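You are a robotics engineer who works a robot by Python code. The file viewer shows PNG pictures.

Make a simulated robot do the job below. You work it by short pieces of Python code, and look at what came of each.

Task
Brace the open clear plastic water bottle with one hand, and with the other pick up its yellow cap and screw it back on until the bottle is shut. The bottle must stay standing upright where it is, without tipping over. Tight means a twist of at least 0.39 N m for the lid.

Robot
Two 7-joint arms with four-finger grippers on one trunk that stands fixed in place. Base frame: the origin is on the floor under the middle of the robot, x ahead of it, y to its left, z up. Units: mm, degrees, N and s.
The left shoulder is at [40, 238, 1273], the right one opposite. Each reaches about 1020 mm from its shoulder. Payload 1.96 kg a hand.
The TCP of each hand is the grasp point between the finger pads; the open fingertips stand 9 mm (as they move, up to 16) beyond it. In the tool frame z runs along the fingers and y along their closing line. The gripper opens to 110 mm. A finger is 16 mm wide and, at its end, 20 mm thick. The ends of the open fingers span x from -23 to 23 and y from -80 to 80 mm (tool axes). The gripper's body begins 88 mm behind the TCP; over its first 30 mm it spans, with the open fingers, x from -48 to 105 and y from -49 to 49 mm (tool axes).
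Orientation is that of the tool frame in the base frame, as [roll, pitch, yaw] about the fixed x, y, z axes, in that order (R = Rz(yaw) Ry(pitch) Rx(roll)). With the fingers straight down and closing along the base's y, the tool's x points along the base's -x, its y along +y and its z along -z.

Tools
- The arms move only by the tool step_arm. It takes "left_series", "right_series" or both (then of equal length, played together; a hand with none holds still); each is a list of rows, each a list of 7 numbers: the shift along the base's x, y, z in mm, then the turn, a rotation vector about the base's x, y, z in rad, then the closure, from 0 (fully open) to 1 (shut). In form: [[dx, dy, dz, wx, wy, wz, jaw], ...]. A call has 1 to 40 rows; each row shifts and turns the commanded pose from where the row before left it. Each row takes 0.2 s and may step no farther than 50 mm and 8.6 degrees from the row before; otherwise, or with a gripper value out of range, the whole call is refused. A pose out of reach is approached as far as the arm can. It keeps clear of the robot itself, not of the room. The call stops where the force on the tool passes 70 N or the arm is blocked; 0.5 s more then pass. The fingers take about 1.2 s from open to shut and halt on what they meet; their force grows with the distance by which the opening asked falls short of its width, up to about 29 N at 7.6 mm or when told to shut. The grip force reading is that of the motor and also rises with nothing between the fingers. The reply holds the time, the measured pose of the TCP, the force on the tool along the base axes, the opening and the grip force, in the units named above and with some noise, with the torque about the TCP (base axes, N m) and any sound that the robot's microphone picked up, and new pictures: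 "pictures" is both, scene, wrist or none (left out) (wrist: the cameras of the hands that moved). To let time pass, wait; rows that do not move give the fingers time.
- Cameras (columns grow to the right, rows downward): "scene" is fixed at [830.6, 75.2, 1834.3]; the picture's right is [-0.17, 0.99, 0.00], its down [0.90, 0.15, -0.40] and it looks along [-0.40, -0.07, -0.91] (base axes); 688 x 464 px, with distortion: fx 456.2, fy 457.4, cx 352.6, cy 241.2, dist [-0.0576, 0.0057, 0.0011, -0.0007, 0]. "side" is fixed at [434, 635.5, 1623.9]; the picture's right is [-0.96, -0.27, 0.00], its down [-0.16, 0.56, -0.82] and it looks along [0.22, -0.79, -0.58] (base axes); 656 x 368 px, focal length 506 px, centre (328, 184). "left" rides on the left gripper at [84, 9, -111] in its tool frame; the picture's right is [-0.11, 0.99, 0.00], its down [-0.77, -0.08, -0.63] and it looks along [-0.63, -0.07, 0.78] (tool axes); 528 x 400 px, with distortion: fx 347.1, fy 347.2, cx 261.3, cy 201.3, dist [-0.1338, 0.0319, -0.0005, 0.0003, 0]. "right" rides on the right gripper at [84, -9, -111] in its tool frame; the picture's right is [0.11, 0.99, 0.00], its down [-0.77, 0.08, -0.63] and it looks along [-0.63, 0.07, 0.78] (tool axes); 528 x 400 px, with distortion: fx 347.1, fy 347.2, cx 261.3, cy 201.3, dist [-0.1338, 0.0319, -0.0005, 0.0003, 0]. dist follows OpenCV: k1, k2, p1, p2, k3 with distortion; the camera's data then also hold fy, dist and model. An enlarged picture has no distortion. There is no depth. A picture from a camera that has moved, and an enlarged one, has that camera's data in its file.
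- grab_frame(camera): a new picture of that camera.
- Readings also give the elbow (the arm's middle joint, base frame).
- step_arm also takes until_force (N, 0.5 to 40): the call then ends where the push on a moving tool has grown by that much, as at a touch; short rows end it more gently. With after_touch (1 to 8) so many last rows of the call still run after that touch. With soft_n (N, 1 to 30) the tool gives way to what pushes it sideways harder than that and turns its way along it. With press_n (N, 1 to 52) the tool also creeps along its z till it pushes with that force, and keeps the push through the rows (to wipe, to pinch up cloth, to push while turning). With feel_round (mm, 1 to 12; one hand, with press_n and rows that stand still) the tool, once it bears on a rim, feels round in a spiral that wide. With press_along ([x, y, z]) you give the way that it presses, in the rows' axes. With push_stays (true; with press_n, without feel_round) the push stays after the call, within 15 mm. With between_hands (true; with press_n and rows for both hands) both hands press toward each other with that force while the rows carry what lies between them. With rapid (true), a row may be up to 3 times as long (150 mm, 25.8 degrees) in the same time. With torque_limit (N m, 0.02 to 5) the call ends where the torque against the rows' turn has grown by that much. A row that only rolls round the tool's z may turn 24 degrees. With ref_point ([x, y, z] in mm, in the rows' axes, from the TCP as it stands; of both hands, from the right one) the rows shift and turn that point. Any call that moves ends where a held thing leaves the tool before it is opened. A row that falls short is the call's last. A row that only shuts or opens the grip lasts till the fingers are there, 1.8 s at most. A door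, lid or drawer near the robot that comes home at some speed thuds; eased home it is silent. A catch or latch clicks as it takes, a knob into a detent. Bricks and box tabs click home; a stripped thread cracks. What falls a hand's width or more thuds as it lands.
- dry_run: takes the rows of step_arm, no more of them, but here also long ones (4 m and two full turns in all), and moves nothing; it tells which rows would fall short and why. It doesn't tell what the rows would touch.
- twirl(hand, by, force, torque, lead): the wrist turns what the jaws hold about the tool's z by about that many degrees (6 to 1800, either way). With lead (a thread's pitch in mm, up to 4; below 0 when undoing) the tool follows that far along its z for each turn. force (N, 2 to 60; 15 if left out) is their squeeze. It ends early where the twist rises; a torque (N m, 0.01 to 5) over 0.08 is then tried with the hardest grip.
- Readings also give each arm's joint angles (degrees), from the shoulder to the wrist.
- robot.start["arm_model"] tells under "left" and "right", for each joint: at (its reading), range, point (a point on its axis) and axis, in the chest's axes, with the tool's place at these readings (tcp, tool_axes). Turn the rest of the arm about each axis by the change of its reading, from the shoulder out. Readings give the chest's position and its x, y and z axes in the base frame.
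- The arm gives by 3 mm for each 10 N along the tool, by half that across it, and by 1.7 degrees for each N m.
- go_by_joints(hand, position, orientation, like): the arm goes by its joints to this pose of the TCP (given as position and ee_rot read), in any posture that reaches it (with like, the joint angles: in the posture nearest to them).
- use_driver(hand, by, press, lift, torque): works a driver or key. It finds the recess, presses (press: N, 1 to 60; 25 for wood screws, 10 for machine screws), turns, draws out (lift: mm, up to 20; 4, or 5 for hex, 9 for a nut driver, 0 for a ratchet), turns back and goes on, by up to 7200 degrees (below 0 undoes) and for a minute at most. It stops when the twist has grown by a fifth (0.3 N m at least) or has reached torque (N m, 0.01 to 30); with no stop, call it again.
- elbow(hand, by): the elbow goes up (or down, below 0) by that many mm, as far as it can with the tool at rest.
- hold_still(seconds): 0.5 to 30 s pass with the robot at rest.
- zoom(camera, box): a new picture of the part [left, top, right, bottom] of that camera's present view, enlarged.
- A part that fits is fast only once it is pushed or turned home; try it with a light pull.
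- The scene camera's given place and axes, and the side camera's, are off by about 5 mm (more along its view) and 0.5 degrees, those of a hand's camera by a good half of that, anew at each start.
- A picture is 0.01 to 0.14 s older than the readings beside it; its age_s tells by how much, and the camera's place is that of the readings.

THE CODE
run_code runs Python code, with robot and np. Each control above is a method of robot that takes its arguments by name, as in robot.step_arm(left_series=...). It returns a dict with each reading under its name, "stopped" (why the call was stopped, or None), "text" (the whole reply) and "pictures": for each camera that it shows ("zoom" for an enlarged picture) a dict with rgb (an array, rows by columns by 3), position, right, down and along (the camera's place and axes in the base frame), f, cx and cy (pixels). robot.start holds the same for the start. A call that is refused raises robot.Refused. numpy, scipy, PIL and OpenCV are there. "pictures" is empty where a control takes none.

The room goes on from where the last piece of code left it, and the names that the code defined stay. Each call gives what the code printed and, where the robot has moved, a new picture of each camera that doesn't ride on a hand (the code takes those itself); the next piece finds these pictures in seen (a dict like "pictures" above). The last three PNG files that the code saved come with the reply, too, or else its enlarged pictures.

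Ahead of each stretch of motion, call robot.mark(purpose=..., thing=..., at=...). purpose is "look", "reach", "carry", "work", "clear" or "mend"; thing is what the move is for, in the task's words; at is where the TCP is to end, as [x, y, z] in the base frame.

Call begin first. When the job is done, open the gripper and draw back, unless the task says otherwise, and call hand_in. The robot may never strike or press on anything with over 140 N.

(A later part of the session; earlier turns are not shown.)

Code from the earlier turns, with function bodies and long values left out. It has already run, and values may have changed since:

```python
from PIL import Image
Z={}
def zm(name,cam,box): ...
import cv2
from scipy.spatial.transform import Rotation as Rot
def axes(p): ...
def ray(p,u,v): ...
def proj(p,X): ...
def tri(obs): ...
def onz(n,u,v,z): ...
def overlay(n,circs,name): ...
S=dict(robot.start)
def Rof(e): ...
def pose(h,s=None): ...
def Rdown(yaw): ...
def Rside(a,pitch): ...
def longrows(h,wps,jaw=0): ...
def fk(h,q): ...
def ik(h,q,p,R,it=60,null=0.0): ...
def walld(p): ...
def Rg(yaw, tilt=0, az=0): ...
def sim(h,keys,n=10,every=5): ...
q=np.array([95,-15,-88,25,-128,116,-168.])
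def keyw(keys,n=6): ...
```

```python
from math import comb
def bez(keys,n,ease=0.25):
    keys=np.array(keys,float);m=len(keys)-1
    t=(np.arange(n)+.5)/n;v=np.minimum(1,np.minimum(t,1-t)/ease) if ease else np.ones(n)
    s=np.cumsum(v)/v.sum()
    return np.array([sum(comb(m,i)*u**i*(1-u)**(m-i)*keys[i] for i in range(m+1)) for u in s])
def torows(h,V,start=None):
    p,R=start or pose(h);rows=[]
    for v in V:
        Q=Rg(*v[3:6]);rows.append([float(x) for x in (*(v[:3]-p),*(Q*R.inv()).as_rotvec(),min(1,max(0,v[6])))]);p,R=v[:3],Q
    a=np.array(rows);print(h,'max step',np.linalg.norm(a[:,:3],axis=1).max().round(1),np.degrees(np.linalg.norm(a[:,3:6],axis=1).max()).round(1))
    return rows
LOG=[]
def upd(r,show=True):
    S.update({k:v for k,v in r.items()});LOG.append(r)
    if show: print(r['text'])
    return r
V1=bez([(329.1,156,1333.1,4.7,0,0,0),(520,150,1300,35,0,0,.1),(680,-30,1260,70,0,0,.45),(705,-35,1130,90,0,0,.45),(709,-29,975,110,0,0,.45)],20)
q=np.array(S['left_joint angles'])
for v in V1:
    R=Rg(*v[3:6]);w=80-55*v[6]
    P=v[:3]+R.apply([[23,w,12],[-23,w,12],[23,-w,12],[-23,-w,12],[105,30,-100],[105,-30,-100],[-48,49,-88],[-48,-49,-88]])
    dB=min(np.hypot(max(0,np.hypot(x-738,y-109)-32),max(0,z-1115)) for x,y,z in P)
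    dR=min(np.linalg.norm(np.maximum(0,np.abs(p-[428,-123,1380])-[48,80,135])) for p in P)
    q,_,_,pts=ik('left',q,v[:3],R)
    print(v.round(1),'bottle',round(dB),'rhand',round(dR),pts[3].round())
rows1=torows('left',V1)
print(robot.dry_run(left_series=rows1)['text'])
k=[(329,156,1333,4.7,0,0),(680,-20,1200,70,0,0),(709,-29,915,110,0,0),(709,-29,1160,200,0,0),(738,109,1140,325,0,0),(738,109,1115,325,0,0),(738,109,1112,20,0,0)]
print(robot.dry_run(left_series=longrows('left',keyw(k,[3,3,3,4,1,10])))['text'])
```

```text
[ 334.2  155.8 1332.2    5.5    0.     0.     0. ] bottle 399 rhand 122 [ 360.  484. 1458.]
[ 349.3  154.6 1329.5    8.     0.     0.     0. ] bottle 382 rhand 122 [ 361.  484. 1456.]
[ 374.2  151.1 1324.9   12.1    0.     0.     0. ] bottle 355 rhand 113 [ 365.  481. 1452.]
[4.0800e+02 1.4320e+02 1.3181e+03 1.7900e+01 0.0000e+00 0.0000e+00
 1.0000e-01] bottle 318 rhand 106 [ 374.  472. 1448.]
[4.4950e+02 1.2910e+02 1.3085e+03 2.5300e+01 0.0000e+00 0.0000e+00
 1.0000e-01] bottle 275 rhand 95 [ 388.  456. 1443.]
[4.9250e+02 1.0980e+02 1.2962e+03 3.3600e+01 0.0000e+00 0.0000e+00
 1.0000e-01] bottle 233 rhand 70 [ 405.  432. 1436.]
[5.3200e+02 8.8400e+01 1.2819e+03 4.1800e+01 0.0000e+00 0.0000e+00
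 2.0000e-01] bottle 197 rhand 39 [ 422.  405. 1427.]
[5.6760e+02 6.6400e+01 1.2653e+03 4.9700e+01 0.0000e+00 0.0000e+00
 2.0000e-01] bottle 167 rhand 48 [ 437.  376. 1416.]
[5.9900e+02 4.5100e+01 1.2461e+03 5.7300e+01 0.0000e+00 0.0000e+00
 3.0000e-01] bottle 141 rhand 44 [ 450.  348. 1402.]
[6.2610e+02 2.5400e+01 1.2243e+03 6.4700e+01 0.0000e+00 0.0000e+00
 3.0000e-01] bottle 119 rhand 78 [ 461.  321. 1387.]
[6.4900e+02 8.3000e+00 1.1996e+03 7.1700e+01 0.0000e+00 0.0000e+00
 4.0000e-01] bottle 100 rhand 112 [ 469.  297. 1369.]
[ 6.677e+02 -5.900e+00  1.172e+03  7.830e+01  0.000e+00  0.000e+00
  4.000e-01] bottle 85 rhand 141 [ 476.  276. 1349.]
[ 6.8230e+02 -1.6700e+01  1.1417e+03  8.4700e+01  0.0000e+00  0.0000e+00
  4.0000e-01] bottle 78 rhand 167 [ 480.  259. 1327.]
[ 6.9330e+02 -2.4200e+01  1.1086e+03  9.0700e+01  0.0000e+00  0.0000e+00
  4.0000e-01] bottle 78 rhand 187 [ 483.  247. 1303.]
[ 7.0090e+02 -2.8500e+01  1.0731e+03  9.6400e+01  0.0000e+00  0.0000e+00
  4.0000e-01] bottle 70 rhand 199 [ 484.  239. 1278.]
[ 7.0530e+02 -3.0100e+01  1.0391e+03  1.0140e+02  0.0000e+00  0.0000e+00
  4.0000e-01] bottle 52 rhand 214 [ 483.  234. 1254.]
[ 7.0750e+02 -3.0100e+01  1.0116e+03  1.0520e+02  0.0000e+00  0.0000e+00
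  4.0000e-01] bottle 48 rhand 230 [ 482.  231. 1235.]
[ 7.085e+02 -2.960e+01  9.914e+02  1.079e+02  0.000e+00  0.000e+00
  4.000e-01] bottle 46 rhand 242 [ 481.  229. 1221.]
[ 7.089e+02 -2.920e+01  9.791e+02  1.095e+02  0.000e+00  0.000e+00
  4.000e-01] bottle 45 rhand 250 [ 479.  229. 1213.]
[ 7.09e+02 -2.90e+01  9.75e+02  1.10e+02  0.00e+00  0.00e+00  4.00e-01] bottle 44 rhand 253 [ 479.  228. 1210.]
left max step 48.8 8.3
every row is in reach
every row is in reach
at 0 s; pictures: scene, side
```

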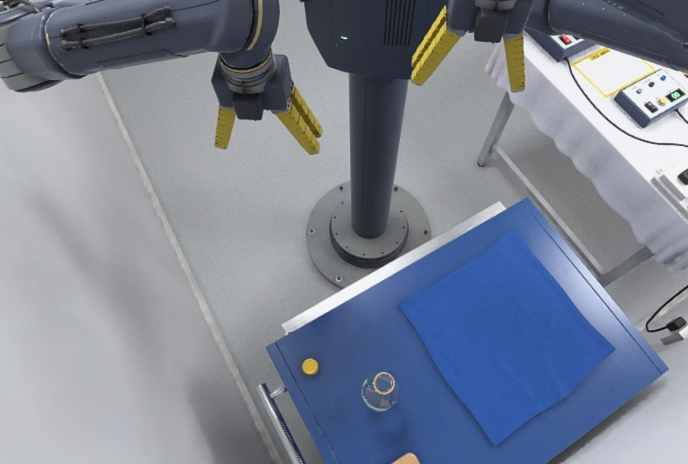

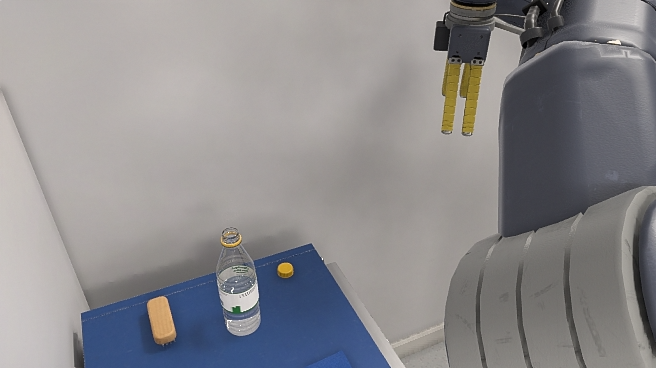

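```python
np.set_printoptions(suppress=True,linewidth=160)
V1=bez([(329.1,156,1333.1,4.7,0,0,0),(545,160,1300,33,0,0,.1),(690,-25,1260,68,0,0,.45),(705,-35,1130,90,0,0,.45),(709,-29,975,110,0,0,.45)],22)
rows1=torows('left',V1)
robot.mark(purpose='reach',thing='yellow cap',at=[709,-29,975])
r=upd(robot.step_arm(left_series=rows1,pictures='wrist'))
def keep(r,c,name):
    Z[name]=r['pictures'][c];Image.fromarray(Z[name]['rgb']).save(name+'.png')
keep(r,'left','L2')
```

```text
left max step 46.4 7.3
time_s: 4.8
left_position: [710.4, -30.5, 975.7]
left_ee_rot: [179.7, -0.1, -70.0]
left_ft_force: [-0.4, 0.7, -1.6]
left_moment: [0.0, 0.05, 0.0]
left_gripper_width: 62.1
left_finger_force: 2.4
left_joint angles: [81.8, 2.7, -84.9, 56.1, -133.8, 108.4, -51.6]
left_elbow: [479.1, 225.5, 1210.8]
right_position: [428.5, -123.3, 1254.9]
right_ee_rot: [180.0, 0.0, -175.4]
right_ft_force: [1.0, 0.0, -0.7]
right_moment: [0.0, 0.0, -0.02]
right_gripper_width: 110.0
right_finger_force: 0.1
right_joint angles: [103.9, 32.8, -71.4, 120.3, -115.7, 134.1, -141.5]
right_elbow: [414.3, -451.2, 1376.1]
left joints allow a turn about the tool's z of: [120.0, -230.0]
chest position: [0.0, 0.7, 1272.6]
chest axes: [[1.0, 0.0, -0.0001], [0.0, 1.0, 0.0001], [0.0001, -0.0001, 1.0]]
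at 5 s; pictures: scene, side, L2.png
```

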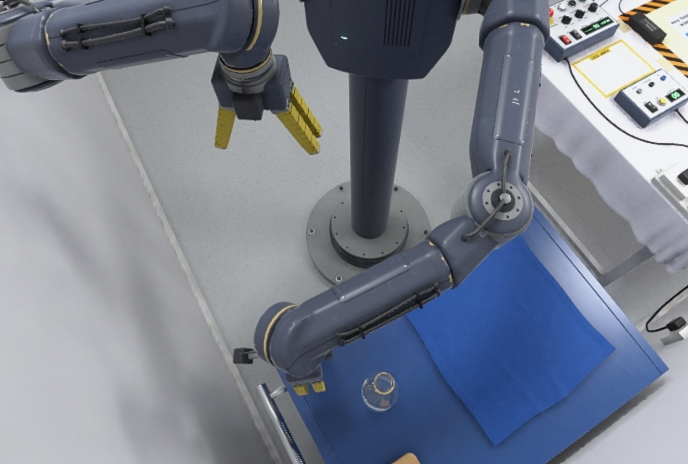

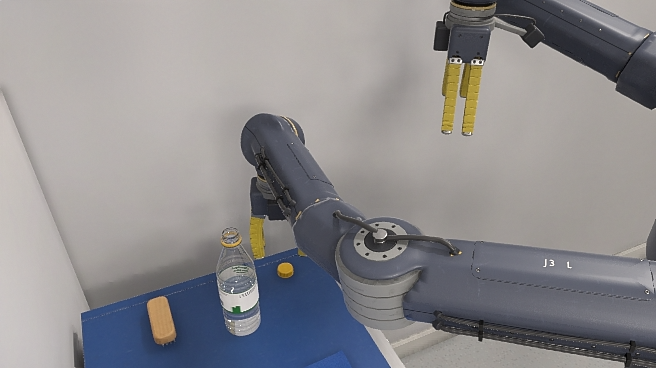

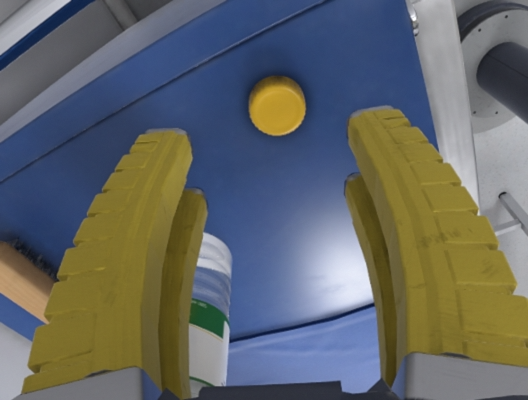

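```python
zm('L2c','left',[230,65,325,145]);zm('L2f','left',[110,60,440,260]);zm('si4','side',[215,195,325,290])
```

```text
L2c (399, 528, 3) {'position': array([ 732.3, -111.4, 1086. ]), 'right': array([-0.9704, -0.2415,  0.0046]), 'down': array([-0.1852,  0.7561,  0.6277]), 'along': array([-0.1551,  0.6083, -0.7784]), 'f': 1666.7, 'cx': 183.9, 'cy': 670.5, 'age_s': 0.052}
L2f (399, 528, 3) {'position': array([ 732.3, -111.4, 1086. ]), 'right': array([-0.9704, -0.2415,  0.0046]), 'down': array([-0.1852,  0.7561,  0.6277]), 'along': array([-0.1551,  0.6083, -0.7784]), 'f': 526.3, 'cx': 240.7, 'cy': 266.6, 'age_s': 0.052}
si4 (368, 656, 3) {'position': array([ 434. ,  635.5, 1623.9]), 'right': array([-0.963 , -0.2695,  0.    ]), 'down': array([-0.1555,  0.5556, -0.8168]), 'along': array([ 0.2201, -0.7866, -0.5769]), 'f': 1958.3, 'cx': 552.7, 'cy': -42.6, 'age_s': 0.037}
at 5 s; pictures: L2c.png, L2f.png, si4.png
```

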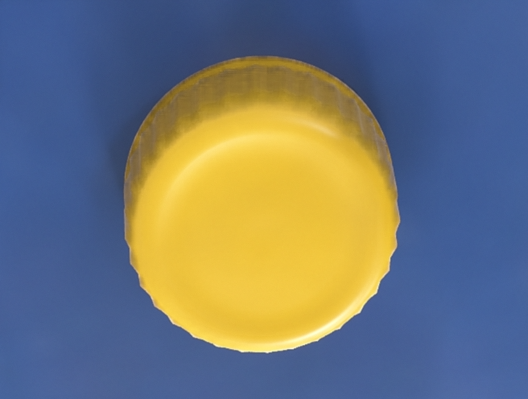

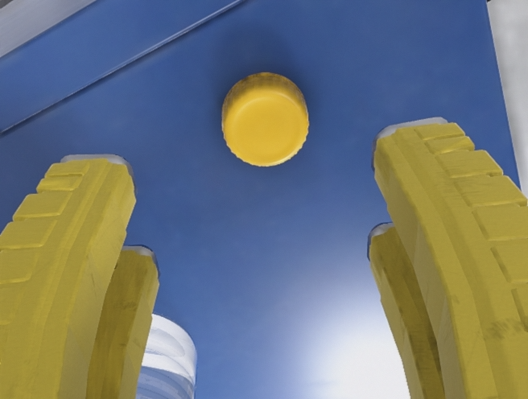

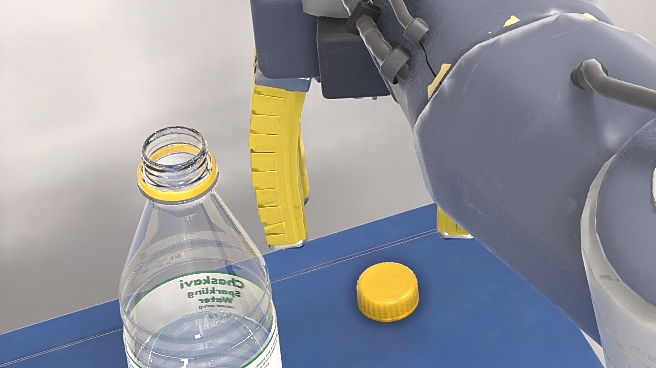

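```python
from scipy.optimize import least_squares
def capmask(n,seed):
    im=Z[n]['rgb'].astype(int);m=((im[...,0]-im[...,2])>-10).astype(np.uint8)
    _,lab=cv2.connectedComponents(m);return lab==lab[seed[1],seed[0]]
ang=np.linspace(0,2*np.pi,48,endpoint=False);D=np.c_[np.cos(ang),np.sin(ang)]
def support(m):
    ys,xs=np.nonzero(m);return (np.c_[xs,ys]@D.T).max(0)+.5
tt=np.linspace(0,2*np.pi,120)
def circ(c,r): return np.c_[c[0]+r*np.cos(tt),c[1]+r*np.sin(tt),np.full(len(tt),c[2])]
def capmodel(c,r,h): return np.vstack([circ(c,r-1.3),circ(np.array(c)-[0,0,1.3],r),circ(np.array(c)-[0,0,h],r)])
SUP={n:support(capmask(n,s)) for n,s in [('L2c',(260,230)),('sc3',(345,216)),('si3',(308,164)),('l1',(126,68)),('r1',(114,105))]}
for n,s in SUP.items():
    f=least_squares(lambda x:(proj(Z[n],capmodel(x[:3],15.7,x[3]))@D.T).max(0)-s,[708,-30,911,14])
    print(n,f.x.round(1),np.std(f.fun).round(2))
f=least_squares(lambda x:np.concatenate([((proj(Z[n],capmodel(x[:3],x[4],x[3]))@D.T).max(0)-SUP[n])/Z[n]['f'] for n in ['L2c','l1']]),[708,-30,911,14,15.7]);print(f.x)
p,R=pose('left')
for uv,x in [((133,172),23),((375,142),23),((158,262),-7),((368,238),-7),((63,157),23),((445,118),23)]:
    o,d=ray(Z['L2f'],*uv);o=R.inv().apply(o-p);d=R.inv().apply(d);print(uv,(o+d*(x-o[0])/d[0]).round(1))
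print(o)
im=Z['si4']['rgb'].copy()
for y in (-31,31,-51,51):
  for x in (-23,-7,7,23):
    u=proj(Z['si4'],p+R.apply([x,y,15]))[0];cv2.circle(im,(int(u[0]),int(u[1])),1,(255,0,0),-1)
for P in proj(Z['si4'],capmodel([708,-30,911],15.7,14))[::4]: cv2.circle(im,(int(P[0]),int(P[1])),0,(255,0,0),-1)
Image.fromarray(im[150:350,220:500]).resize((1120,800),Image.BICUBIC).save('o1.png')
```

```text
L2c [703.9 -37.  909.7  12.1] 0.79
sc3 [712.2 -28.  934.7  10.7] 0.36
si3 [711.1 -39.1 908.7  13.3] 0.66
l1 [694.8 -22.4 924.   13.1] 0.31
r1 [702.8 -32.2 916.3  12.5] 0.38
[703.50495589 -34.40934012 904.53199484  11.47797874  16.29891617]
(133, 172) [ 23.  -25.6   5.9]
(375, 142) [23.  34.4  9.5]
(158, 262) [ -7.  -25.7   7.6]
(368, 238) [-7.  34.2 10.6]
(63, 157) [ 23.  -46.8  18.2]
(445, 118) [23.  54.  19.1]
[  83.70375668    7.66682677 -110.11544344]
at 5 s; pictures: o1.png
```

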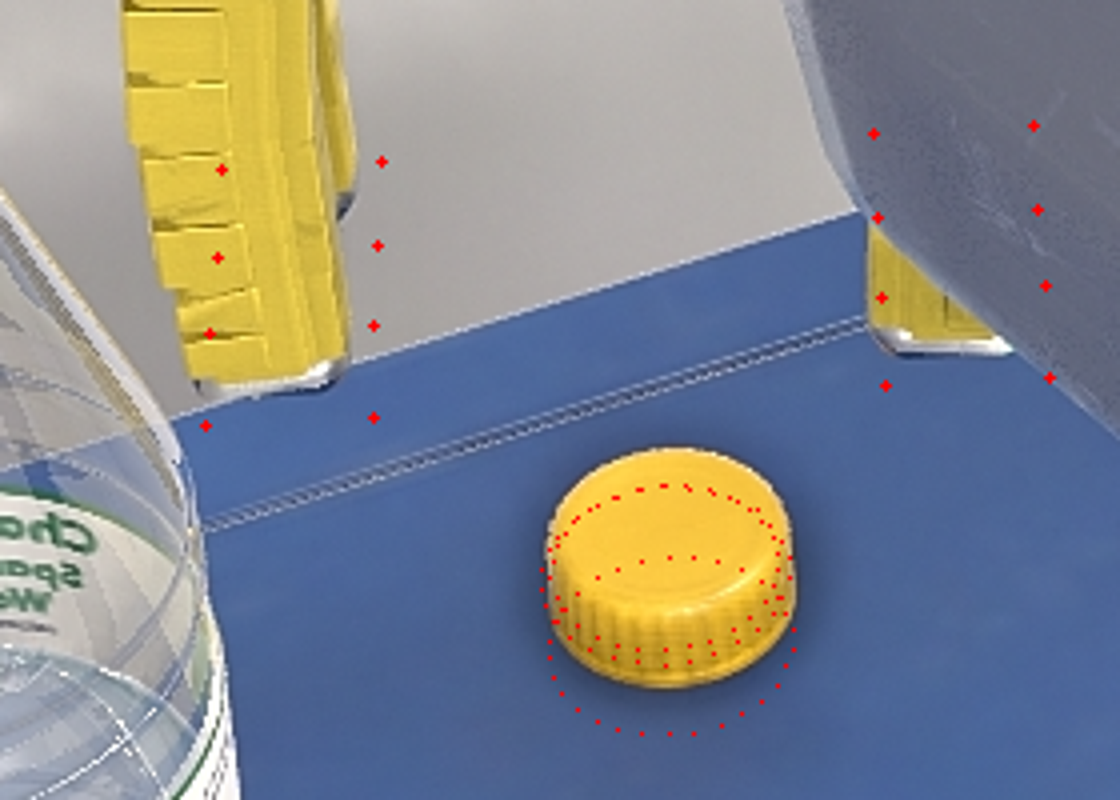

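```python
def relrows(d,n,j0,j1,w=(0,0,0),ease=.3):
    s=bez([[0.],[1.]],n,ease)[:,0];ds=np.diff(np.r_[0,s])
    return [[float(x) for x in (*(np.array(d)*ds[i]),*(np.array(w)*ds[i]),min(1,max(0,j0+(j1-j0)*s[i])))] for i in range(n)]
p,R=pose('left')
robot.mark(purpose='reach',thing='yellow cap',at=[707.3,-33.8,912])
r=upd(robot.step_arm(left_series=relrows(np.array([707.3,-33.8,925])-p,5,.45,.61,w=(Rg(110)*R.inv()).as_rotvec()),pictures='wrist'))
keep(r,'left','L3');zm('L3f','left',[170,90,380,250]);zm('si5','side',[250,235,320,290])
```

```text
time_s: 6.2
left_position: [706.3, -33.2, 923.7]
left_ee_rot: [-179.9, -0.1, -70.0]
left_ft_force: [0.9, -0.2, -0.1]
left_moment: [0.04, 0.0, 0.01]
left_gripper_width: 44.1
left_finger_force: 3.1
left_joint angles: [77.2, 2.0, -84.4, 55.1, -136.5, 105.0, -50.3]
left_elbow: [472.1, 218.9, 1175.2]
right_position: [428.4, -123.2, 1255.0]
right_ee_rot: [180.0, 0.0, -175.4]
right_ft_force: [-0.6, -0.9, 0.3]
right_moment: [0.0, -0.02, 0.01]
right_gripper_width: 110.0
right_finger_force: 0.1
right_joint angles: [103.9, 32.8, -71.4, 120.3, -115.7, 134.1, -141.5]
right_elbow: [414.3, -451.2, 1376.1]
left joints allow a turn about the tool's z of: [130.0, -230.0]
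chest position: [-0.1, 0.8, 1272.6]
chest axes: [[1.0, 0.0, 0.0], [0.0, 1.0, 0.0], [0.0, 0.0, 1.0]]
L3f (399, 528, 3) {'position': array([ 727.7, -114. , 1036.2]), 'right': array([-0.9711, -0.2385, -0.001 ]), 'down': array([-0.1861,  0.7549,  0.6289]), 'along': array([-0.1492,  0.6109, -0.7776]), 'f': 844.1, 'cx': 229.0, 'cy': 278.4, 'age_s': 0.033}
si5 (368, 656, 3) {'position': array([ 434. ,  635.5, 1623.9]), 'right': array([-0.963 , -0.2695,  0.    ]), 'down': array([-0.1555,  0.5556, -0.8168]), 'along': array([ 0.2201, -0.7866, -0.5769]), 'f': 3382.5, 'cx': 615.7, 'cy': -341.2, 'age_s': 0.085}
at 6 s; pictures: scene, side, L3.png, L3f.png, si5.png
```

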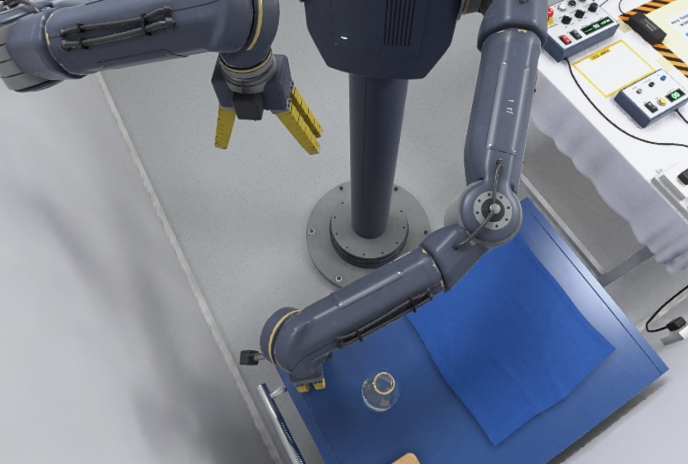

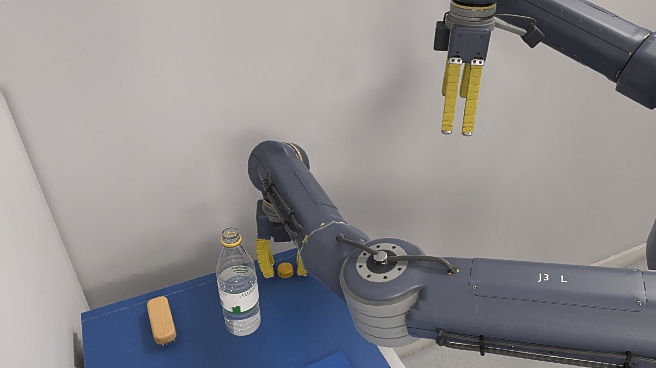

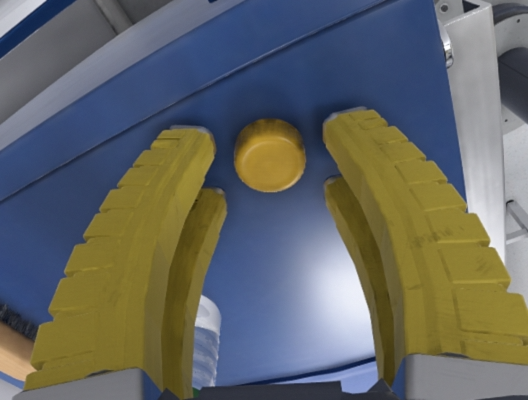

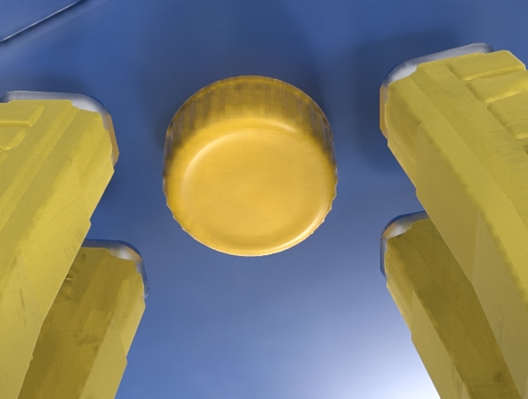

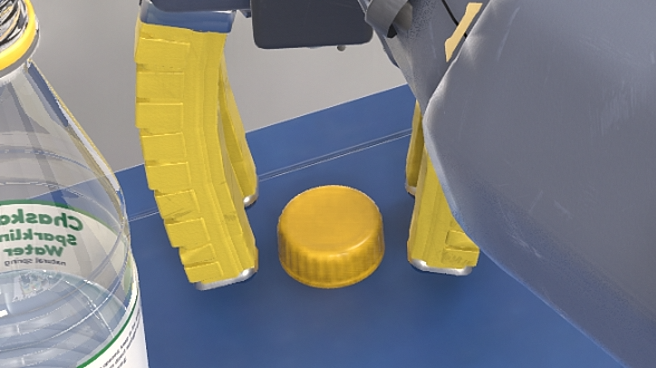

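```python
def capmask(n,seed,th=-25):
    im=Z[n]['rgb'].astype(int);m=((im[...,0]-im[...,2])>th).astype(np.uint8)
    _,lab=cv2.connectedComponents(m);return lab==lab[seed[1],seed[0]]
m=capmask('L3f',(250,180),-18);ys,xs=np.nonzero(m);print(xs.min(),xs.max(),ys.min(),ys.max())
SUP['L3f']=support(m)
f=least_squares(lambda x:np.concatenate([((proj(Z[n],capmodel(x[:3],x[4],x[3]))@D.T).max(0)-SUP[n])/Z[n]['f']*1000 for n in ['L2c','L3f']]),[708,-30,911,14,15.7]);print(f.x,f.fun.std())
p,R=pose('left')
for rr in (15.5,16,16.3):
  for n in ['L2c','L3f']:
    f=least_squares(lambda x:(proj(Z[n],capmodel(x[:3],rr,x[3]))@D.T).max(0)-SUP[n],[708,-30,911,14]);print(rr,n,f.x.round(1),R.inv().apply(f.x[:3]-p).round(1))
for uv,x in [((112,125),23),((381,95),23),((143,262),-7),((382,236),-7),((8,91),23),((487,43),23),((85,239),-7),((425,211),-7)]:
    o,d=ray(Z['L3f'],*uv);o=R.inv().apply(o-p);d=R.inv().apply(d);print(uv,(o+d*(x-o[0])/d[0]).round(1))
print(o)
```

```text
162 337 75 256
[705.70213147 -40.04356055 917.39309328  12.30705333  14.97628219] 2.2724346807618074
15.5 L2c [704.3 -37.9 911.9  12. ] [ 3.7  3.6 11.8]
15.5 L3f [705.3 -37.4 913.2  12.8] [ 3.6  2.4 10.5]
16 L2c [703.4 -35.5 906.3  12.3] [ 1.2  3.6 17.4]
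16 L3f [704.6 -34.9 909.2  13.2] [ 1.   2.2 14.5]
16.3 L2c [702.8 -34.1 902.9  12.5] [-0.4  3.6 20.8]
16.3 L3f [704.2 -33.4 906.8  13.4] [-0.5  2.1 16.9]
(112, 125) [ 23. -17.   2.]
(381, 95) [23.  23.8  3.1]
(143, 262) [ -7.  -17.8   6.5]
(382, 236) [-7.  24.8  8. ]
(8, 91) [ 23.  -36.4  17.5]
(487, 43) [23.  42.7 17.2]
(85, 239) [ -7.  -29.5  15.1]
(425, 211) [-7.  33.4 14.4]
[  83.44261748    7.32969847 -112.36750023]
at 6 s; pictures: none, as the robot has not moved
```

```python
rows=[[.6,.1,-4,0,0,0,.61],[.6,.1,-3.5,0,0,0,.61],[0,0,-2,0,0,0,.61]]+[[0,0,-1,0,0,0,.61]]*9
r=upd(robot.step_arm(left_series=rows,until_force=2.5,pictures='wrist'))
zm('L4f','left',[170,90,380,250]);zm('si6','side',[250,235,320,290])
```

```text
time_s: 7.6
left_position: [707.4, -32.6, 916.0]
left_ee_rot: [-179.9, -0.1, -70.1]
left_ft_force: [-0.6, -0.3, 0.5]
left_moment: [-0.01, 0.0, 0.03]
left_gripper_width: 44.1
left_finger_force: 3.0
left_joint angles: [76.7, 1.7, -84.5, 54.0, -136.5, 104.1, -50.6]
left_elbow: [470.5, 218.9, 1173.2]
right_position: [428.4, -123.1, 1255.0]
right_ee_rot: [180.0, 0.0, -175.4]
right_ft_force: [0.1, -0.1, 0.1]
right_moment: [-0.01, 0.02, -0.02]
right_gripper_width: 110.0
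right_finger_force: 0.0
right_joint angles: [103.9, 32.8, -71.4, 120.3, -115.7, 134.1, -141.5]
right_elbow: [414.3, -451.2, 1376.1]
left joints allow a turn about the tool's z of: [130.0, -230.0]
chest position: [-0.1, 0.9, 1272.6]
chest axes: [[1.0, 0.0, 0.0], [0.0, 1.0, 0.0], [0.0, 0.0, 1.0]]
stopped in row 5 (left hand): the force on the tool changed by as much as was asked; the commanded pose now lies on the row's line, as far along as the tool got
L4f (399, 528, 3) {'position': array([ 729. , -115.5, 1028.2]), 'right': array([-0.9714, -0.2376, -0.0009]), 'down': array([-0.1849,  0.7537,  0.6306]), 'along': array([-0.1491,  0.6127, -0.776 ]), 'f': 844.1, 'cx': 229.0, 'cy': 278.4, 'age_s': 0.035}
si6 (368, 656, 3) {'position': array([ 434. ,  635.5, 1623.9]), 'right': array([-0.963 , -0.2695,  0.    ]), 'down': array([-0.1555,  0.5556, -0.8168]), 'along': array([ 0.2201, -0.7866, -0.5769]), 'f': 3382.5, 'cx': 615.7, 'cy': -341.2, 'age_s': 0.053}
at 8 s; pictures: scene, side, L4f.png, si6.png
```

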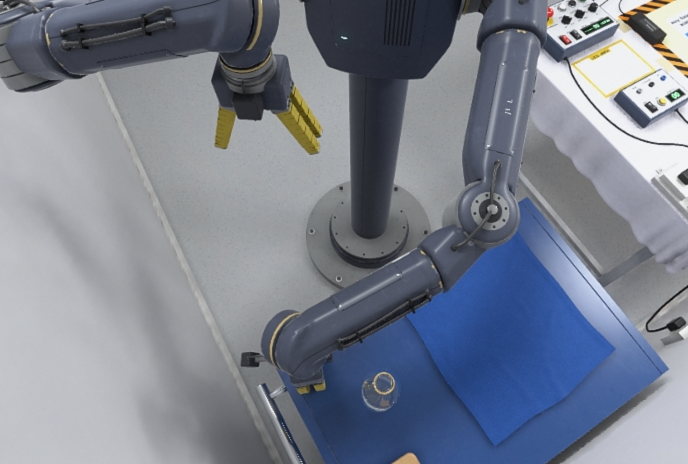

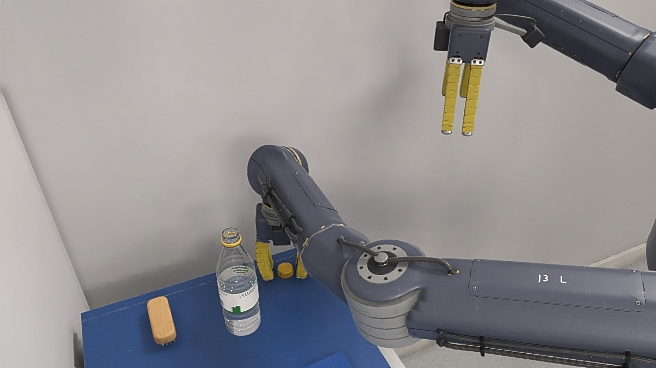

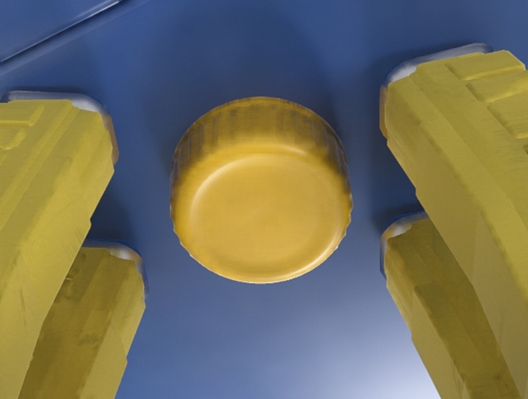

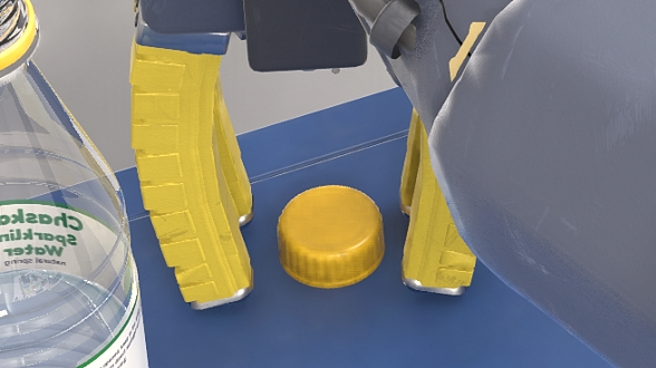

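```python
r=upd(robot.step_arm(left_series=[[-.8,-.3,0,0,0,0,.68],[0,0,0,0,0,0,.75],[0,0,0,0,0,0,.85],[0,0,0,0,0,0,.85]],pictures='wrist'))
zm('L5f','left',[170,90,380,250]);zm('si7','side',[250,235,320,290])
```

```text
time_s: 9.1
left_position: [707.4, -32.6, 916.1]
left_ee_rot: [-179.9, -0.1, -70.1]
left_ft_force: [1.5, -1.0, 1.0]
left_mean force: [0.3, -0.3, 0.38]
left_moment: [-0.01, 0.02, -0.01]
left_gripper_width: 19.9
left_finger_force: 10.3
left_joint angles: [76.7, 1.7, -84.5, 54.0, -136.5, 104.1, -50.6]
left_elbow: [470.5, 218.9, 1173.2]
right_position: [428.4, -123.1, 1255.0]
right_ee_rot: [180.0, 0.0, -175.4]
right_ft_force: [0.0, -1.2, -0.4]
right_mean force: [0.2, 0.06, 0.25]
right_moment: [-0.02, 0.0, 0.0]
right_gripper_width: 110.0
right_finger_force: 0.1
right_joint angles: [103.9, 32.8, -71.4, 120.3, -115.7, 134.1, -141.5]
right_elbow: [414.3, -451.2, 1376.1]
left joints allow a turn about the tool's z of: [130.0, -230.0]
chest position: [-0.1, 0.9, 1272.6]
chest axes: [[1.0, 0.0, 0.0], [0.0, 1.0, 0.0], [0.0, 0.0, 1.0]]
L5f (399, 528, 3) {'position': array([ 729. , -115.5, 1028.4]), 'right': array([-0.9714, -0.2376, -0.001 ]), 'down': array([-0.185 ,  0.7539,  0.6304]), 'along': array([-0.1489,  0.6126, -0.7762]), 'f': 844.1, 'cx': 229.0, 'cy': 278.4, 'age_s': 0.023}
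si7 (368, 656, 3) {'position': array([ 434. ,  635.5, 1623.9]), 'right': array([-0.963 , -0.2695,  0.    ]), 'down': array([-0.1555,  0.5556, -0.8168]), 'along': array([ 0.2201, -0.7866, -0.5769]), 'f': 3382.5, 'cx': 615.7, 'cy': -341.2, 'age_s': 0.075}
at 9 s; pictures: scene, side, L5f.png, si7.png
```

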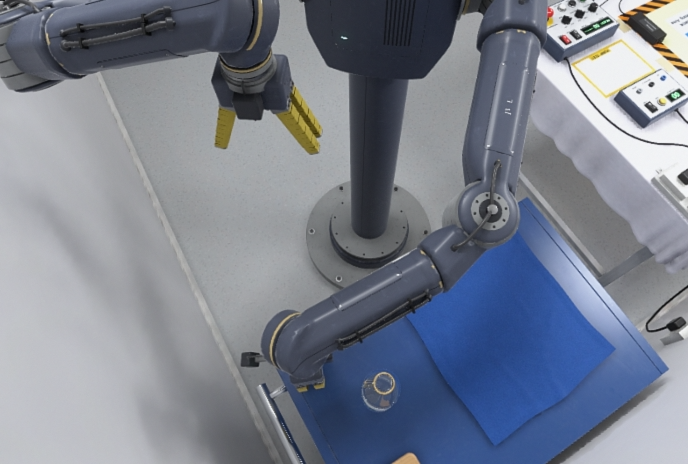

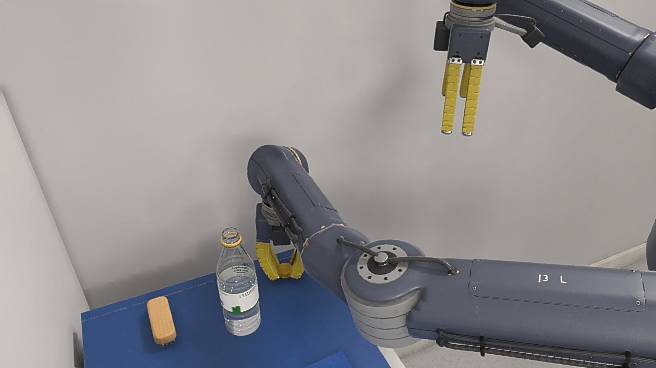

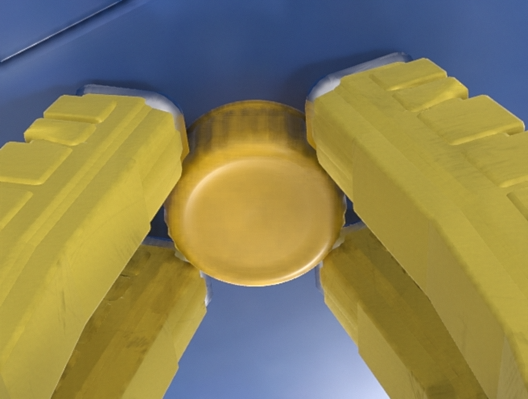

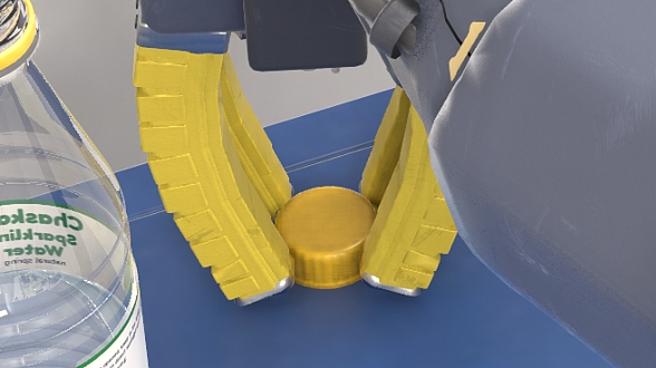

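```python
r=upd(robot.step_arm(left_series=[[0,0,0,0,0,0,1.0]],pictures='wrist'))
zm('L6f','left',[170,90,380,250]);zm('si8','side',[250,235,320,290])
```

```text
time_s: 9.7
left_position: [707.5, -32.6, 916.5]
left_ee_rot: [-179.9, -0.1, -70.0]
left_ft_force: [0.1, 0.0, 0.5]
left_mean force: [0.3, -0.33, 0.67]
left_moment: [0.02, 0.02, 0.04]
left_gripper_width: 19.0
left_finger_force: 26.1
left_joint angles: [76.7, 1.7, -84.5, 54.1, -136.5, 104.1, -50.5]
left_elbow: [470.5, 218.9, 1173.2]
right_position: [428.4, -123.1, 1255.0]
right_ee_rot: [180.0, 0.0, -175.4]
right_ft_force: [1.2, -0.4, -0.1]
right_mean force: [0.06, 0.07, 0.26]
right_moment: [-0.02, -0.01, 0.01]
right_gripper_width: 110.0
right_finger_force: 0.0
right_joint angles: [103.9, 32.8, -71.4, 120.3, -115.7, 134.1, -141.5]
right_elbow: [414.3, -451.2, 1376.1]
left joints allow a turn about the tool's z of: [130.0, -230.0]
chest position: [-0.1, 0.9, 1272.6]
chest axes: [[1.0, 0.0, 0.0], [0.0, 1.0, 0.0], [0.0, 0.0, 1.0]]
L6f (399, 528, 3) {'position': array([ 729.5, -115. , 1028.5]), 'right': array([-0.9709, -0.2398, -0.0002]), 'down': array([-0.1866,  0.7553,  0.6282]), 'along': array([-0.1505,  0.6098, -0.778 ]), 'f': 844.1, 'cx': 229.0, 'cy': 278.4, 'age_s': 0.025}
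si8 (368, 656, 3) {'position': array([ 434. ,  635.5, 1623.9]), 'right': array([-0.963 , -0.2695,  0.    ]), 'down': array([-0.1555,  0.5556, -0.8168]), 'along': array([ 0.2201, -0.7866, -0.5769]), 'f': 3382.5, 'cx': 615.7, 'cy': -341.2, 'age_s': 0.077}
at 10 s; pictures: scene, side, L6f.png, si8.png
```

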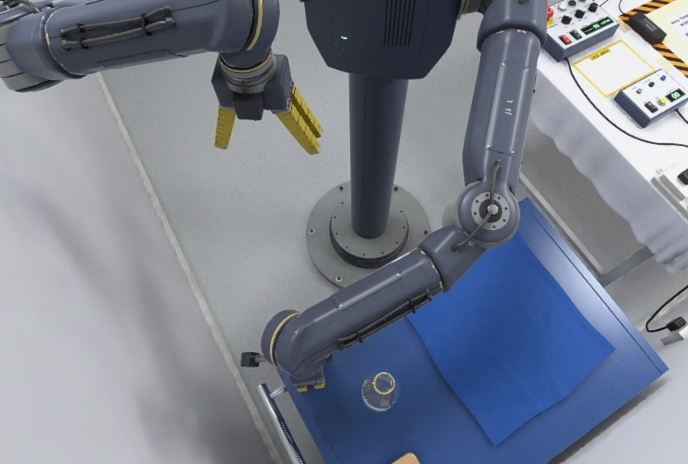

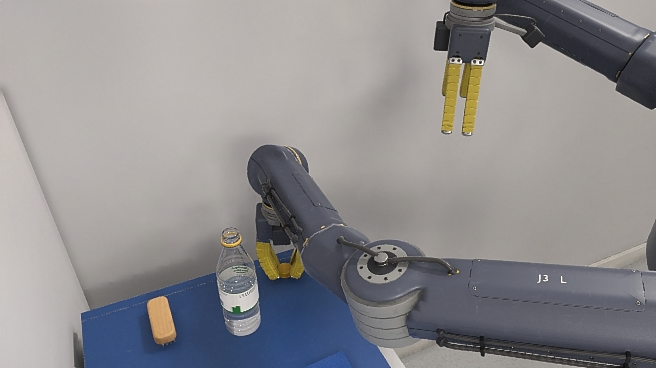

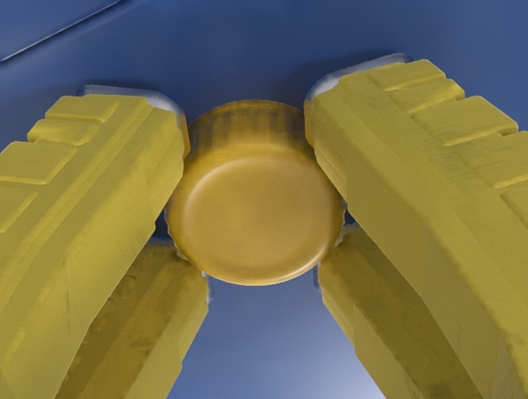

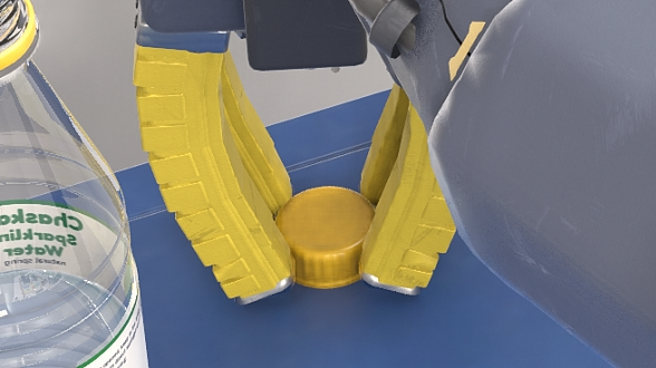

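```python
CAP=np.array([707.5,-32.6,912.5])
def corrected(nref,uv,n,name):
    o,d=ray(Z[nref],*uv);t=(CAP+[-.7,0,0]-o);t/=np.linalg.norm(t)
    Rc=Rot.from_rotvec(np.cross(d,t));print(nref,np.degrees(Rc.magnitude()).round(2))
    Z[name]=dict(Z[n]);
    for k in('right','down','along'):Z[name][k]=Rc.apply(np.array(Z[n][k]))
    return Rc
Rsc=corrected('sc3',(345,216),'sc2','sc2c');Rsi=corrected('si3',(308,164),'si2','si2c');corrected('l1',(126,68),'l1','l1c')
tri([('sc2c',380,164),('si2c',307,117),('l1c',317.5,339)]);B=tri([('sc2c',380,164),('si2c',307,117)])
A=58;TL=75;ad=np.array([np.cos(np.radians(A)),np.sin(np.radians(A)),0])
pre=np.array([B[0],B[1],1008])-85*ad
N=34
VL=bez([(707.5,-32.6,916.5,110,0,0,1),(707.5,-34,1120,150,0,0,1),(708,-32,1215,190,0,0,1),(722,40,1200,230,0,0,1),(734,95,1185,270,0,0,1),(B[0],B[1],1165,310,0,0,1)],N,.2)
VR=bez([(428.4,-123.1,1255,4.6,0,A,0),(480,-115,1195,-27,19,A,0),(545,-100,1125,-58.7,38,A,0),(625,-70,1040,-92,60,A,0),(*pre,A-180,TL,A,0)],N,.2)
def cloud(h,v,q):
    R=Rg(*v[3:6]);w=80-50*v[6]
    P=v[:3]+R.apply([[x,y,z] for x in(-23,23) for y,z in[(w,12),(-w,12),(max(w-10,48),-40),(-max(w-10,48),-40)]]+[[105,25,-100],[105,-25,-100],[105,0,-130],[-48,49,-88],[-48,-49,-88],[30,49,-88],[30,-49,-88]])
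    q,ep,er,pts=ik(h,q,v[:3],R);return P,q,pts
ql,qr=S['left_joint angles'],S['right_joint angles']
from scipy.spatial.distance import cdist
dB=lambda P:round(min(np.hypot(max(0,np.hypot(x-B[0],y-B[1])-(32 if z<1080 else 17)),max(0,z-1115)) for x,y,z in P))
for i in range(N):
    PL,ql,pl=cloud('left',VL[i],ql);PR,qr,pr=cloud('right',VR[i],qr)
    fa=np.vstack([np.linspace(pl[3],pl[5],10),np.linspace(pl[5],VL[i,:3],8)])
    if i%2: print(VL[i,:4].round(),VR[i,:5].round(),'hands',cdist(PL,PR).min().round(),'Larm',cdist(fa,PR).min().round(),'bottle',dB(PL),dB(PR),qr.round(),pr[3].round())
rl,rr=torows('left',VL),torows('right',VR)
print(robot.dry_run(left_series=rl,right_series=rr)['text'],ql.round())
```

```text
sc3 0.16
si3 0.15
l1 0.55
[ 737.3  107.  1110.8] [('sc2c', array([ 0.6,  1.1, -0. ])), ('si2c', array([ 0.2, -1. ,  1.1])), ('l1c', array([-0.8, -0.1, -1.1]))]
[ 737.4  107.6 1112.9] [('sc2c', array([ 0.7,  0.4, -0.1])), ('si2c', array([-0.7, -0.4,  0.1]))]
[708. -33. 927. 112.] [ 431. -123. 1252.    3.    1.] hands 301.0 Larm 210.0 bottle 45 333 [ 103.   33.  -71.  121. -116.  134. -140.] [ 415. -453. 1372.]
[708. -33. 958. 119.] [ 437. -122. 1245.   -1.    3.] hands 263.0 Larm 194.0 bottle 43 320 [ 101.   34.  -69.  121. -118.  132. -135.] [ 416. -458. 1357.]
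[ 708.  -32. 1005.  129.] [ 449. -120. 1231.   -8.    7.] hands 208.0 Larm 176.0 bottle 58 301 [  97.   35.  -67.  122. -120.  130. -128.] [ 416. -466. 1333.]
[ 708.  -30. 1058.  144.] [ 466. -116. 1213.  -17.   13.] hands 149.0 Larm 168.0 bottle 70 277 [  92.   36.  -63.  124. -124.  126. -118.] [ 414. -475. 1298.]
[ 709.  -25. 1101.  159.] [ 483. -112. 1193.  -26.   19.] hands 109.0 Larm 172.0 bottle 74 255 [  86.   37.  -60.  125. -128.  122. -109.] [ 409. -483. 1260.]
[ 711.  -17. 1134.  173.] [ 502. -107. 1173.  -36.   24.] hands 96.0 Larm 150.0 bottle 81 235 [  79.   38.  -56.  125. -132.  117. -100.] [ 402. -488. 1221.]
[ 713.   -7. 1158.  188.] [ 521. -101. 1153.  -45.   30.] hands 105.0 Larm 135.0 bottle 72 218 [  72.   38.  -52.  125. -136.  112.  -92.] [ 393. -490. 1179.]
[ 716.    7. 1174.  203.] [ 541.  -94. 1132.  -54.   36.] hands 99.0 Larm 127.0 bottle 68 198 [  65.   37.  -48.  125. -139.  107.  -84.] [ 381. -486. 1136.]
[ 719.   22. 1184.  217.] [ 561.  -84. 1112.  -64.   42.] hands 98.0 Larm 123.0 bottle 66 178 [  57.   36.  -44.  123. -142.  101.  -77.] [ 367. -477. 1092.]
[ 722.   39. 1188.  232.] [ 582.  -73. 1092.  -73.   47.] hands 98.0 Larm 123.0 bottle 65 161 [  51.   33.  -39.  121. -144.   96.  -71.] [ 352. -461. 1049.]
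[ 726.   56. 1188.  247.] [ 603.  -60. 1072.  -83.   53.] hands 106.0 Larm 131.0 bottle 64 147 [  44.   29.  -35.  118. -146.   90.  -66.] [ 336. -436. 1008.]
[ 729.   72. 1185.  261.] [ 624.  -44. 1054.  -92.   58.] hands 119.0 Larm 144.0 bottle 60 135 [  39.   24.  -30.  114. -147.   85.  -61.] [ 321. -404.  972.]
[ 732.   86. 1180.  276.] [ 645.  -24. 1038. -101.   64.] hands 130.0 Larm 157.0 bottle 54 108 [  35.   19.  -27.  109. -146.   79.  -58.] [ 307. -366.  943.]
[ 735.   98. 1174.  291.] [ 666.   -1. 1023. -110.   69.] hands 135.0 Larm 167.0 bottle 49 95 [  32.   13.  -23.  104. -145.   74.  -56.] [ 298. -324.  922.]
[ 737.  104. 1169.  301.] [ 681.   18. 1014. -117.   72.] hands 129.0 Larm 168.0 bottle 46 83 [  31.    8.  -21.  100. -144.   71.  -54.] [ 293. -291.  912.]
[ 737.  107. 1166.  308.] [ 689.   31. 1009. -121.   74.] hands 123.0 Larm 161.0 bottle 44 75 [  31.    6.  -19.   97. -143.   69.  -53.] [ 291. -270.  908.]
[ 737.  108. 1165.  310.] [ 692.   36. 1008. -122.   75.] hands 121.0 Larm 159.0 bottle 43 73 [  30.    5.  -19.   96. -142.   68.  -53.] [ 291. -264.  908.]
left max step 27.1 7.4
right max step 17.0 5.5
every row is in reach [  88.   12.  -63.   58. -164.  145.  115.]
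at 10 s; pictures: scene, side
```

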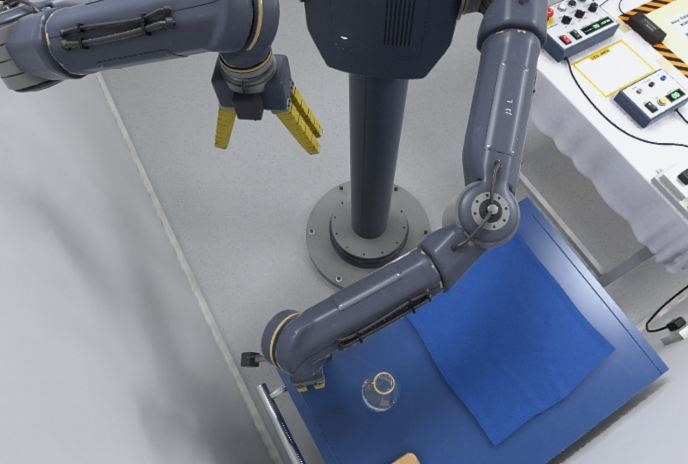

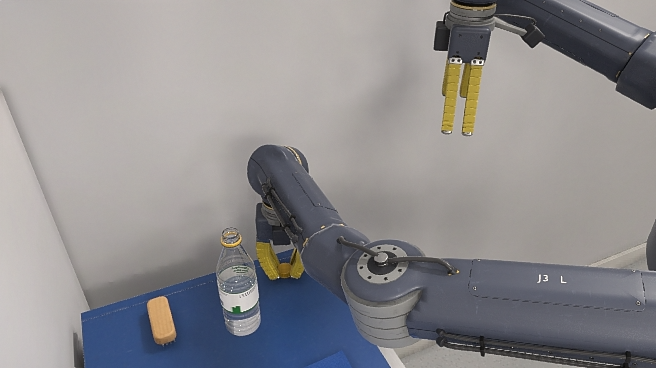

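```python
for n,uv in [('side0',(402,357)),('side0',(442,341)),('right0',(148,2)),('right0',(228,127)),('left0',(42,2)),('left0',(165,109))]:
    P=onz(n,*uv,0);print(n,P.round(),round(walld(P)))
N=32
VL=bez([(707.5,-32.6,916.5,110,0,0,1),(707.5,-34,1120,150,0,0,1),(712,-30,1200,190,0,0,1),(728,45,1180,230,0,0,1),(736,100,1172,270,0,0,1),(B[0],B[1],1165,310,0,0,1)],N,.2)
VR=bez([(428.4,-123.1,1255,4.6,0,A,0),(480,-85,1185,-27,17,A,0),(545,-55,1115,-58.7,34,A,0),(630,-40,1035,-92,58,A,0),(*pre,A-180,TL,A,0)],N,.2)
ql,qr=S['left_joint angles'],S['right_joint angles']
for i in range(N):
    PL,ql,pl=cloud('left',VL[i],ql);PR,qr,pr=cloud('right',VR[i],qr)
    fa=np.vstack([np.linspace(pl[3],pl[5],10),np.linspace(pl[5],VL[i,:3],8)])
    if i%2: print(VL[i,:4].round(),VR[i,:5].round(),'hands',cdist(PL,PR).min().round(),'Larm',cdist(fa,PR).min().round(),'bottle',dB(PL),dB(PR),qr.round(),pr[3].round(),round(walld(pr[3])))
rl,rr=torows('left',VL),torows('right',VR)
print(robot.dry_run(left_series=rl,right_series=rr)['text'],ql.round())
```

```text
side0 [ 483. -570.    0.] -14
side0 [ 345. -684.    0.] -15
right0 [ 602. -504.    0.] -38
right0 [1052. -151.    0.] -50
left0 [ 395. -705.    0.] -63
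left0 [ 875. -292.    0.] -47
[708. -33. 929. 112.] [ 431. -121. 1252.    3.    1.] hands 298.0 Larm 208.0 bottle 45 331 [ 103.   33.  -71.  121. -116.  134. -140.] [ 416. -451. 1371.] 120
[708. -33. 963. 120.] [ 439. -116. 1241.   -2.    3.] hands 255.0 Larm 188.0 bottle 43 315 [ 101.   33.  -69.  121. -118.  132. -134.] [ 419. -453. 1355.] 117
[ 708.  -32. 1014.  132.] [ 452. -107. 1224.   -9.    7.] hands 194.0 Larm 166.0 bottle 58 289 [  96.   33.  -67.  122. -122.  129. -125.] [ 423. -454. 1327.] 113
[ 709.  -29. 1066.  148.] [ 470.  -96. 1202.  -19.   13.] hands 137.0 Larm 160.0 bottle 69 258 [  90.   34.  -64.  123. -126.  126. -115.] [ 425. -457. 1290.] 110
[ 711.  -22. 1106.  163.] [ 489.  -86. 1180.  -29.   18.] hands 107.0 Larm 164.0 bottle 74 230 [  84.   34.  -61.  124. -131.  122. -105.] [ 424. -459. 1251.] 109
[ 714.  -12. 1135.  179.] [ 509.  -76. 1158.  -39.   24.] hands 103.0 Larm 139.0 bottle 73 205 [  78.   34.  -58.  124. -136.  117.  -95.] [ 418. -460. 1208.] 112
[ 717.    1. 1155.  194.] [ 530.  -67. 1136.  -49.   30.] hands 100.0 Larm 119.0 bottle 61 184 [  71.   33.  -54.  123. -140.  113.  -87.] [ 409. -458. 1164.] 119
[ 721.   17. 1167.  210.] [ 552.  -57. 1115.  -59.   36.] hands 89.0 Larm 110.0 bottle 54 161 [  63.   32.  -50.  122. -144.  107.  -79.] [ 396. -453. 1117.] 132
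[ 724.   35. 1173.  226.] [ 574.  -47. 1094.  -69.   42.] hands 75.0 Larm 106.0 bottle 51 139 [  56.   30.  -45.  120. -147.  101.  -72.] [ 378. -441. 1070.] 152
[ 728.   53. 1175.  241.] [ 597.  -37. 1074.  -79.   49.] hands 79.0 Larm 107.0 bottle 50 124 [  49.   27.  -40.  117. -149.   95.  -66.] [ 359. -422. 1025.] 179
[ 731.   70. 1174.  257.] [ 619.  -24. 1055.  -89.   55.] hands 94.0 Larm 120.0 bottle 49 114 [  42.   23.  -34.  114. -150.   89.  -62.] [ 338. -395.  984.] 214
[ 734.   86. 1172.  272.] [ 642.  -10. 1038.  -99.   61.] hands 112.0 Larm 138.0 bottle 46 92 [  37.   18.  -29.  109. -149.   82.  -58.] [ 319. -360.  950.] 253
[ 736.   98. 1169.  288.] [ 664.    6. 1023. -109.   67.] hands 124.0 Larm 156.0 bottle 44 85 [  33.   12.  -24.  104. -147.   76.  -56.] [ 303. -320.  925.] 294
[ 737.  105. 1167.  300.] [ 680.   22. 1014. -116.   72.] hands 124.0 Larm 163.0 bottle 44 79 [  31.    8.  -21.  100. -145.   72.  -55.] [ 294. -287.  912.] 325
[ 737.  107. 1165.  308.] [ 689.   32. 1009. -121.   74.] hands 122.0 Larm 160.0 bottle 43 74 [  30.    5.  -19.   97. -143.   70.  -54.] [ 291. -266.  908.] 343
[ 737.  108. 1165.  310.] [ 692.   36. 1008. -122.   75.] hands 121.0 Larm 159.0 bottle 43 73 [  30.    4.  -18.   96. -143.   69.  -54.] [ 290. -260.  907.] 348
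left max step 27.9 7.8
right max step 16.1 5.9
every row is in reach [  88.   12.  -63.   58. -164.  145.  115.]
at 10 s; pictures: scene, side
```

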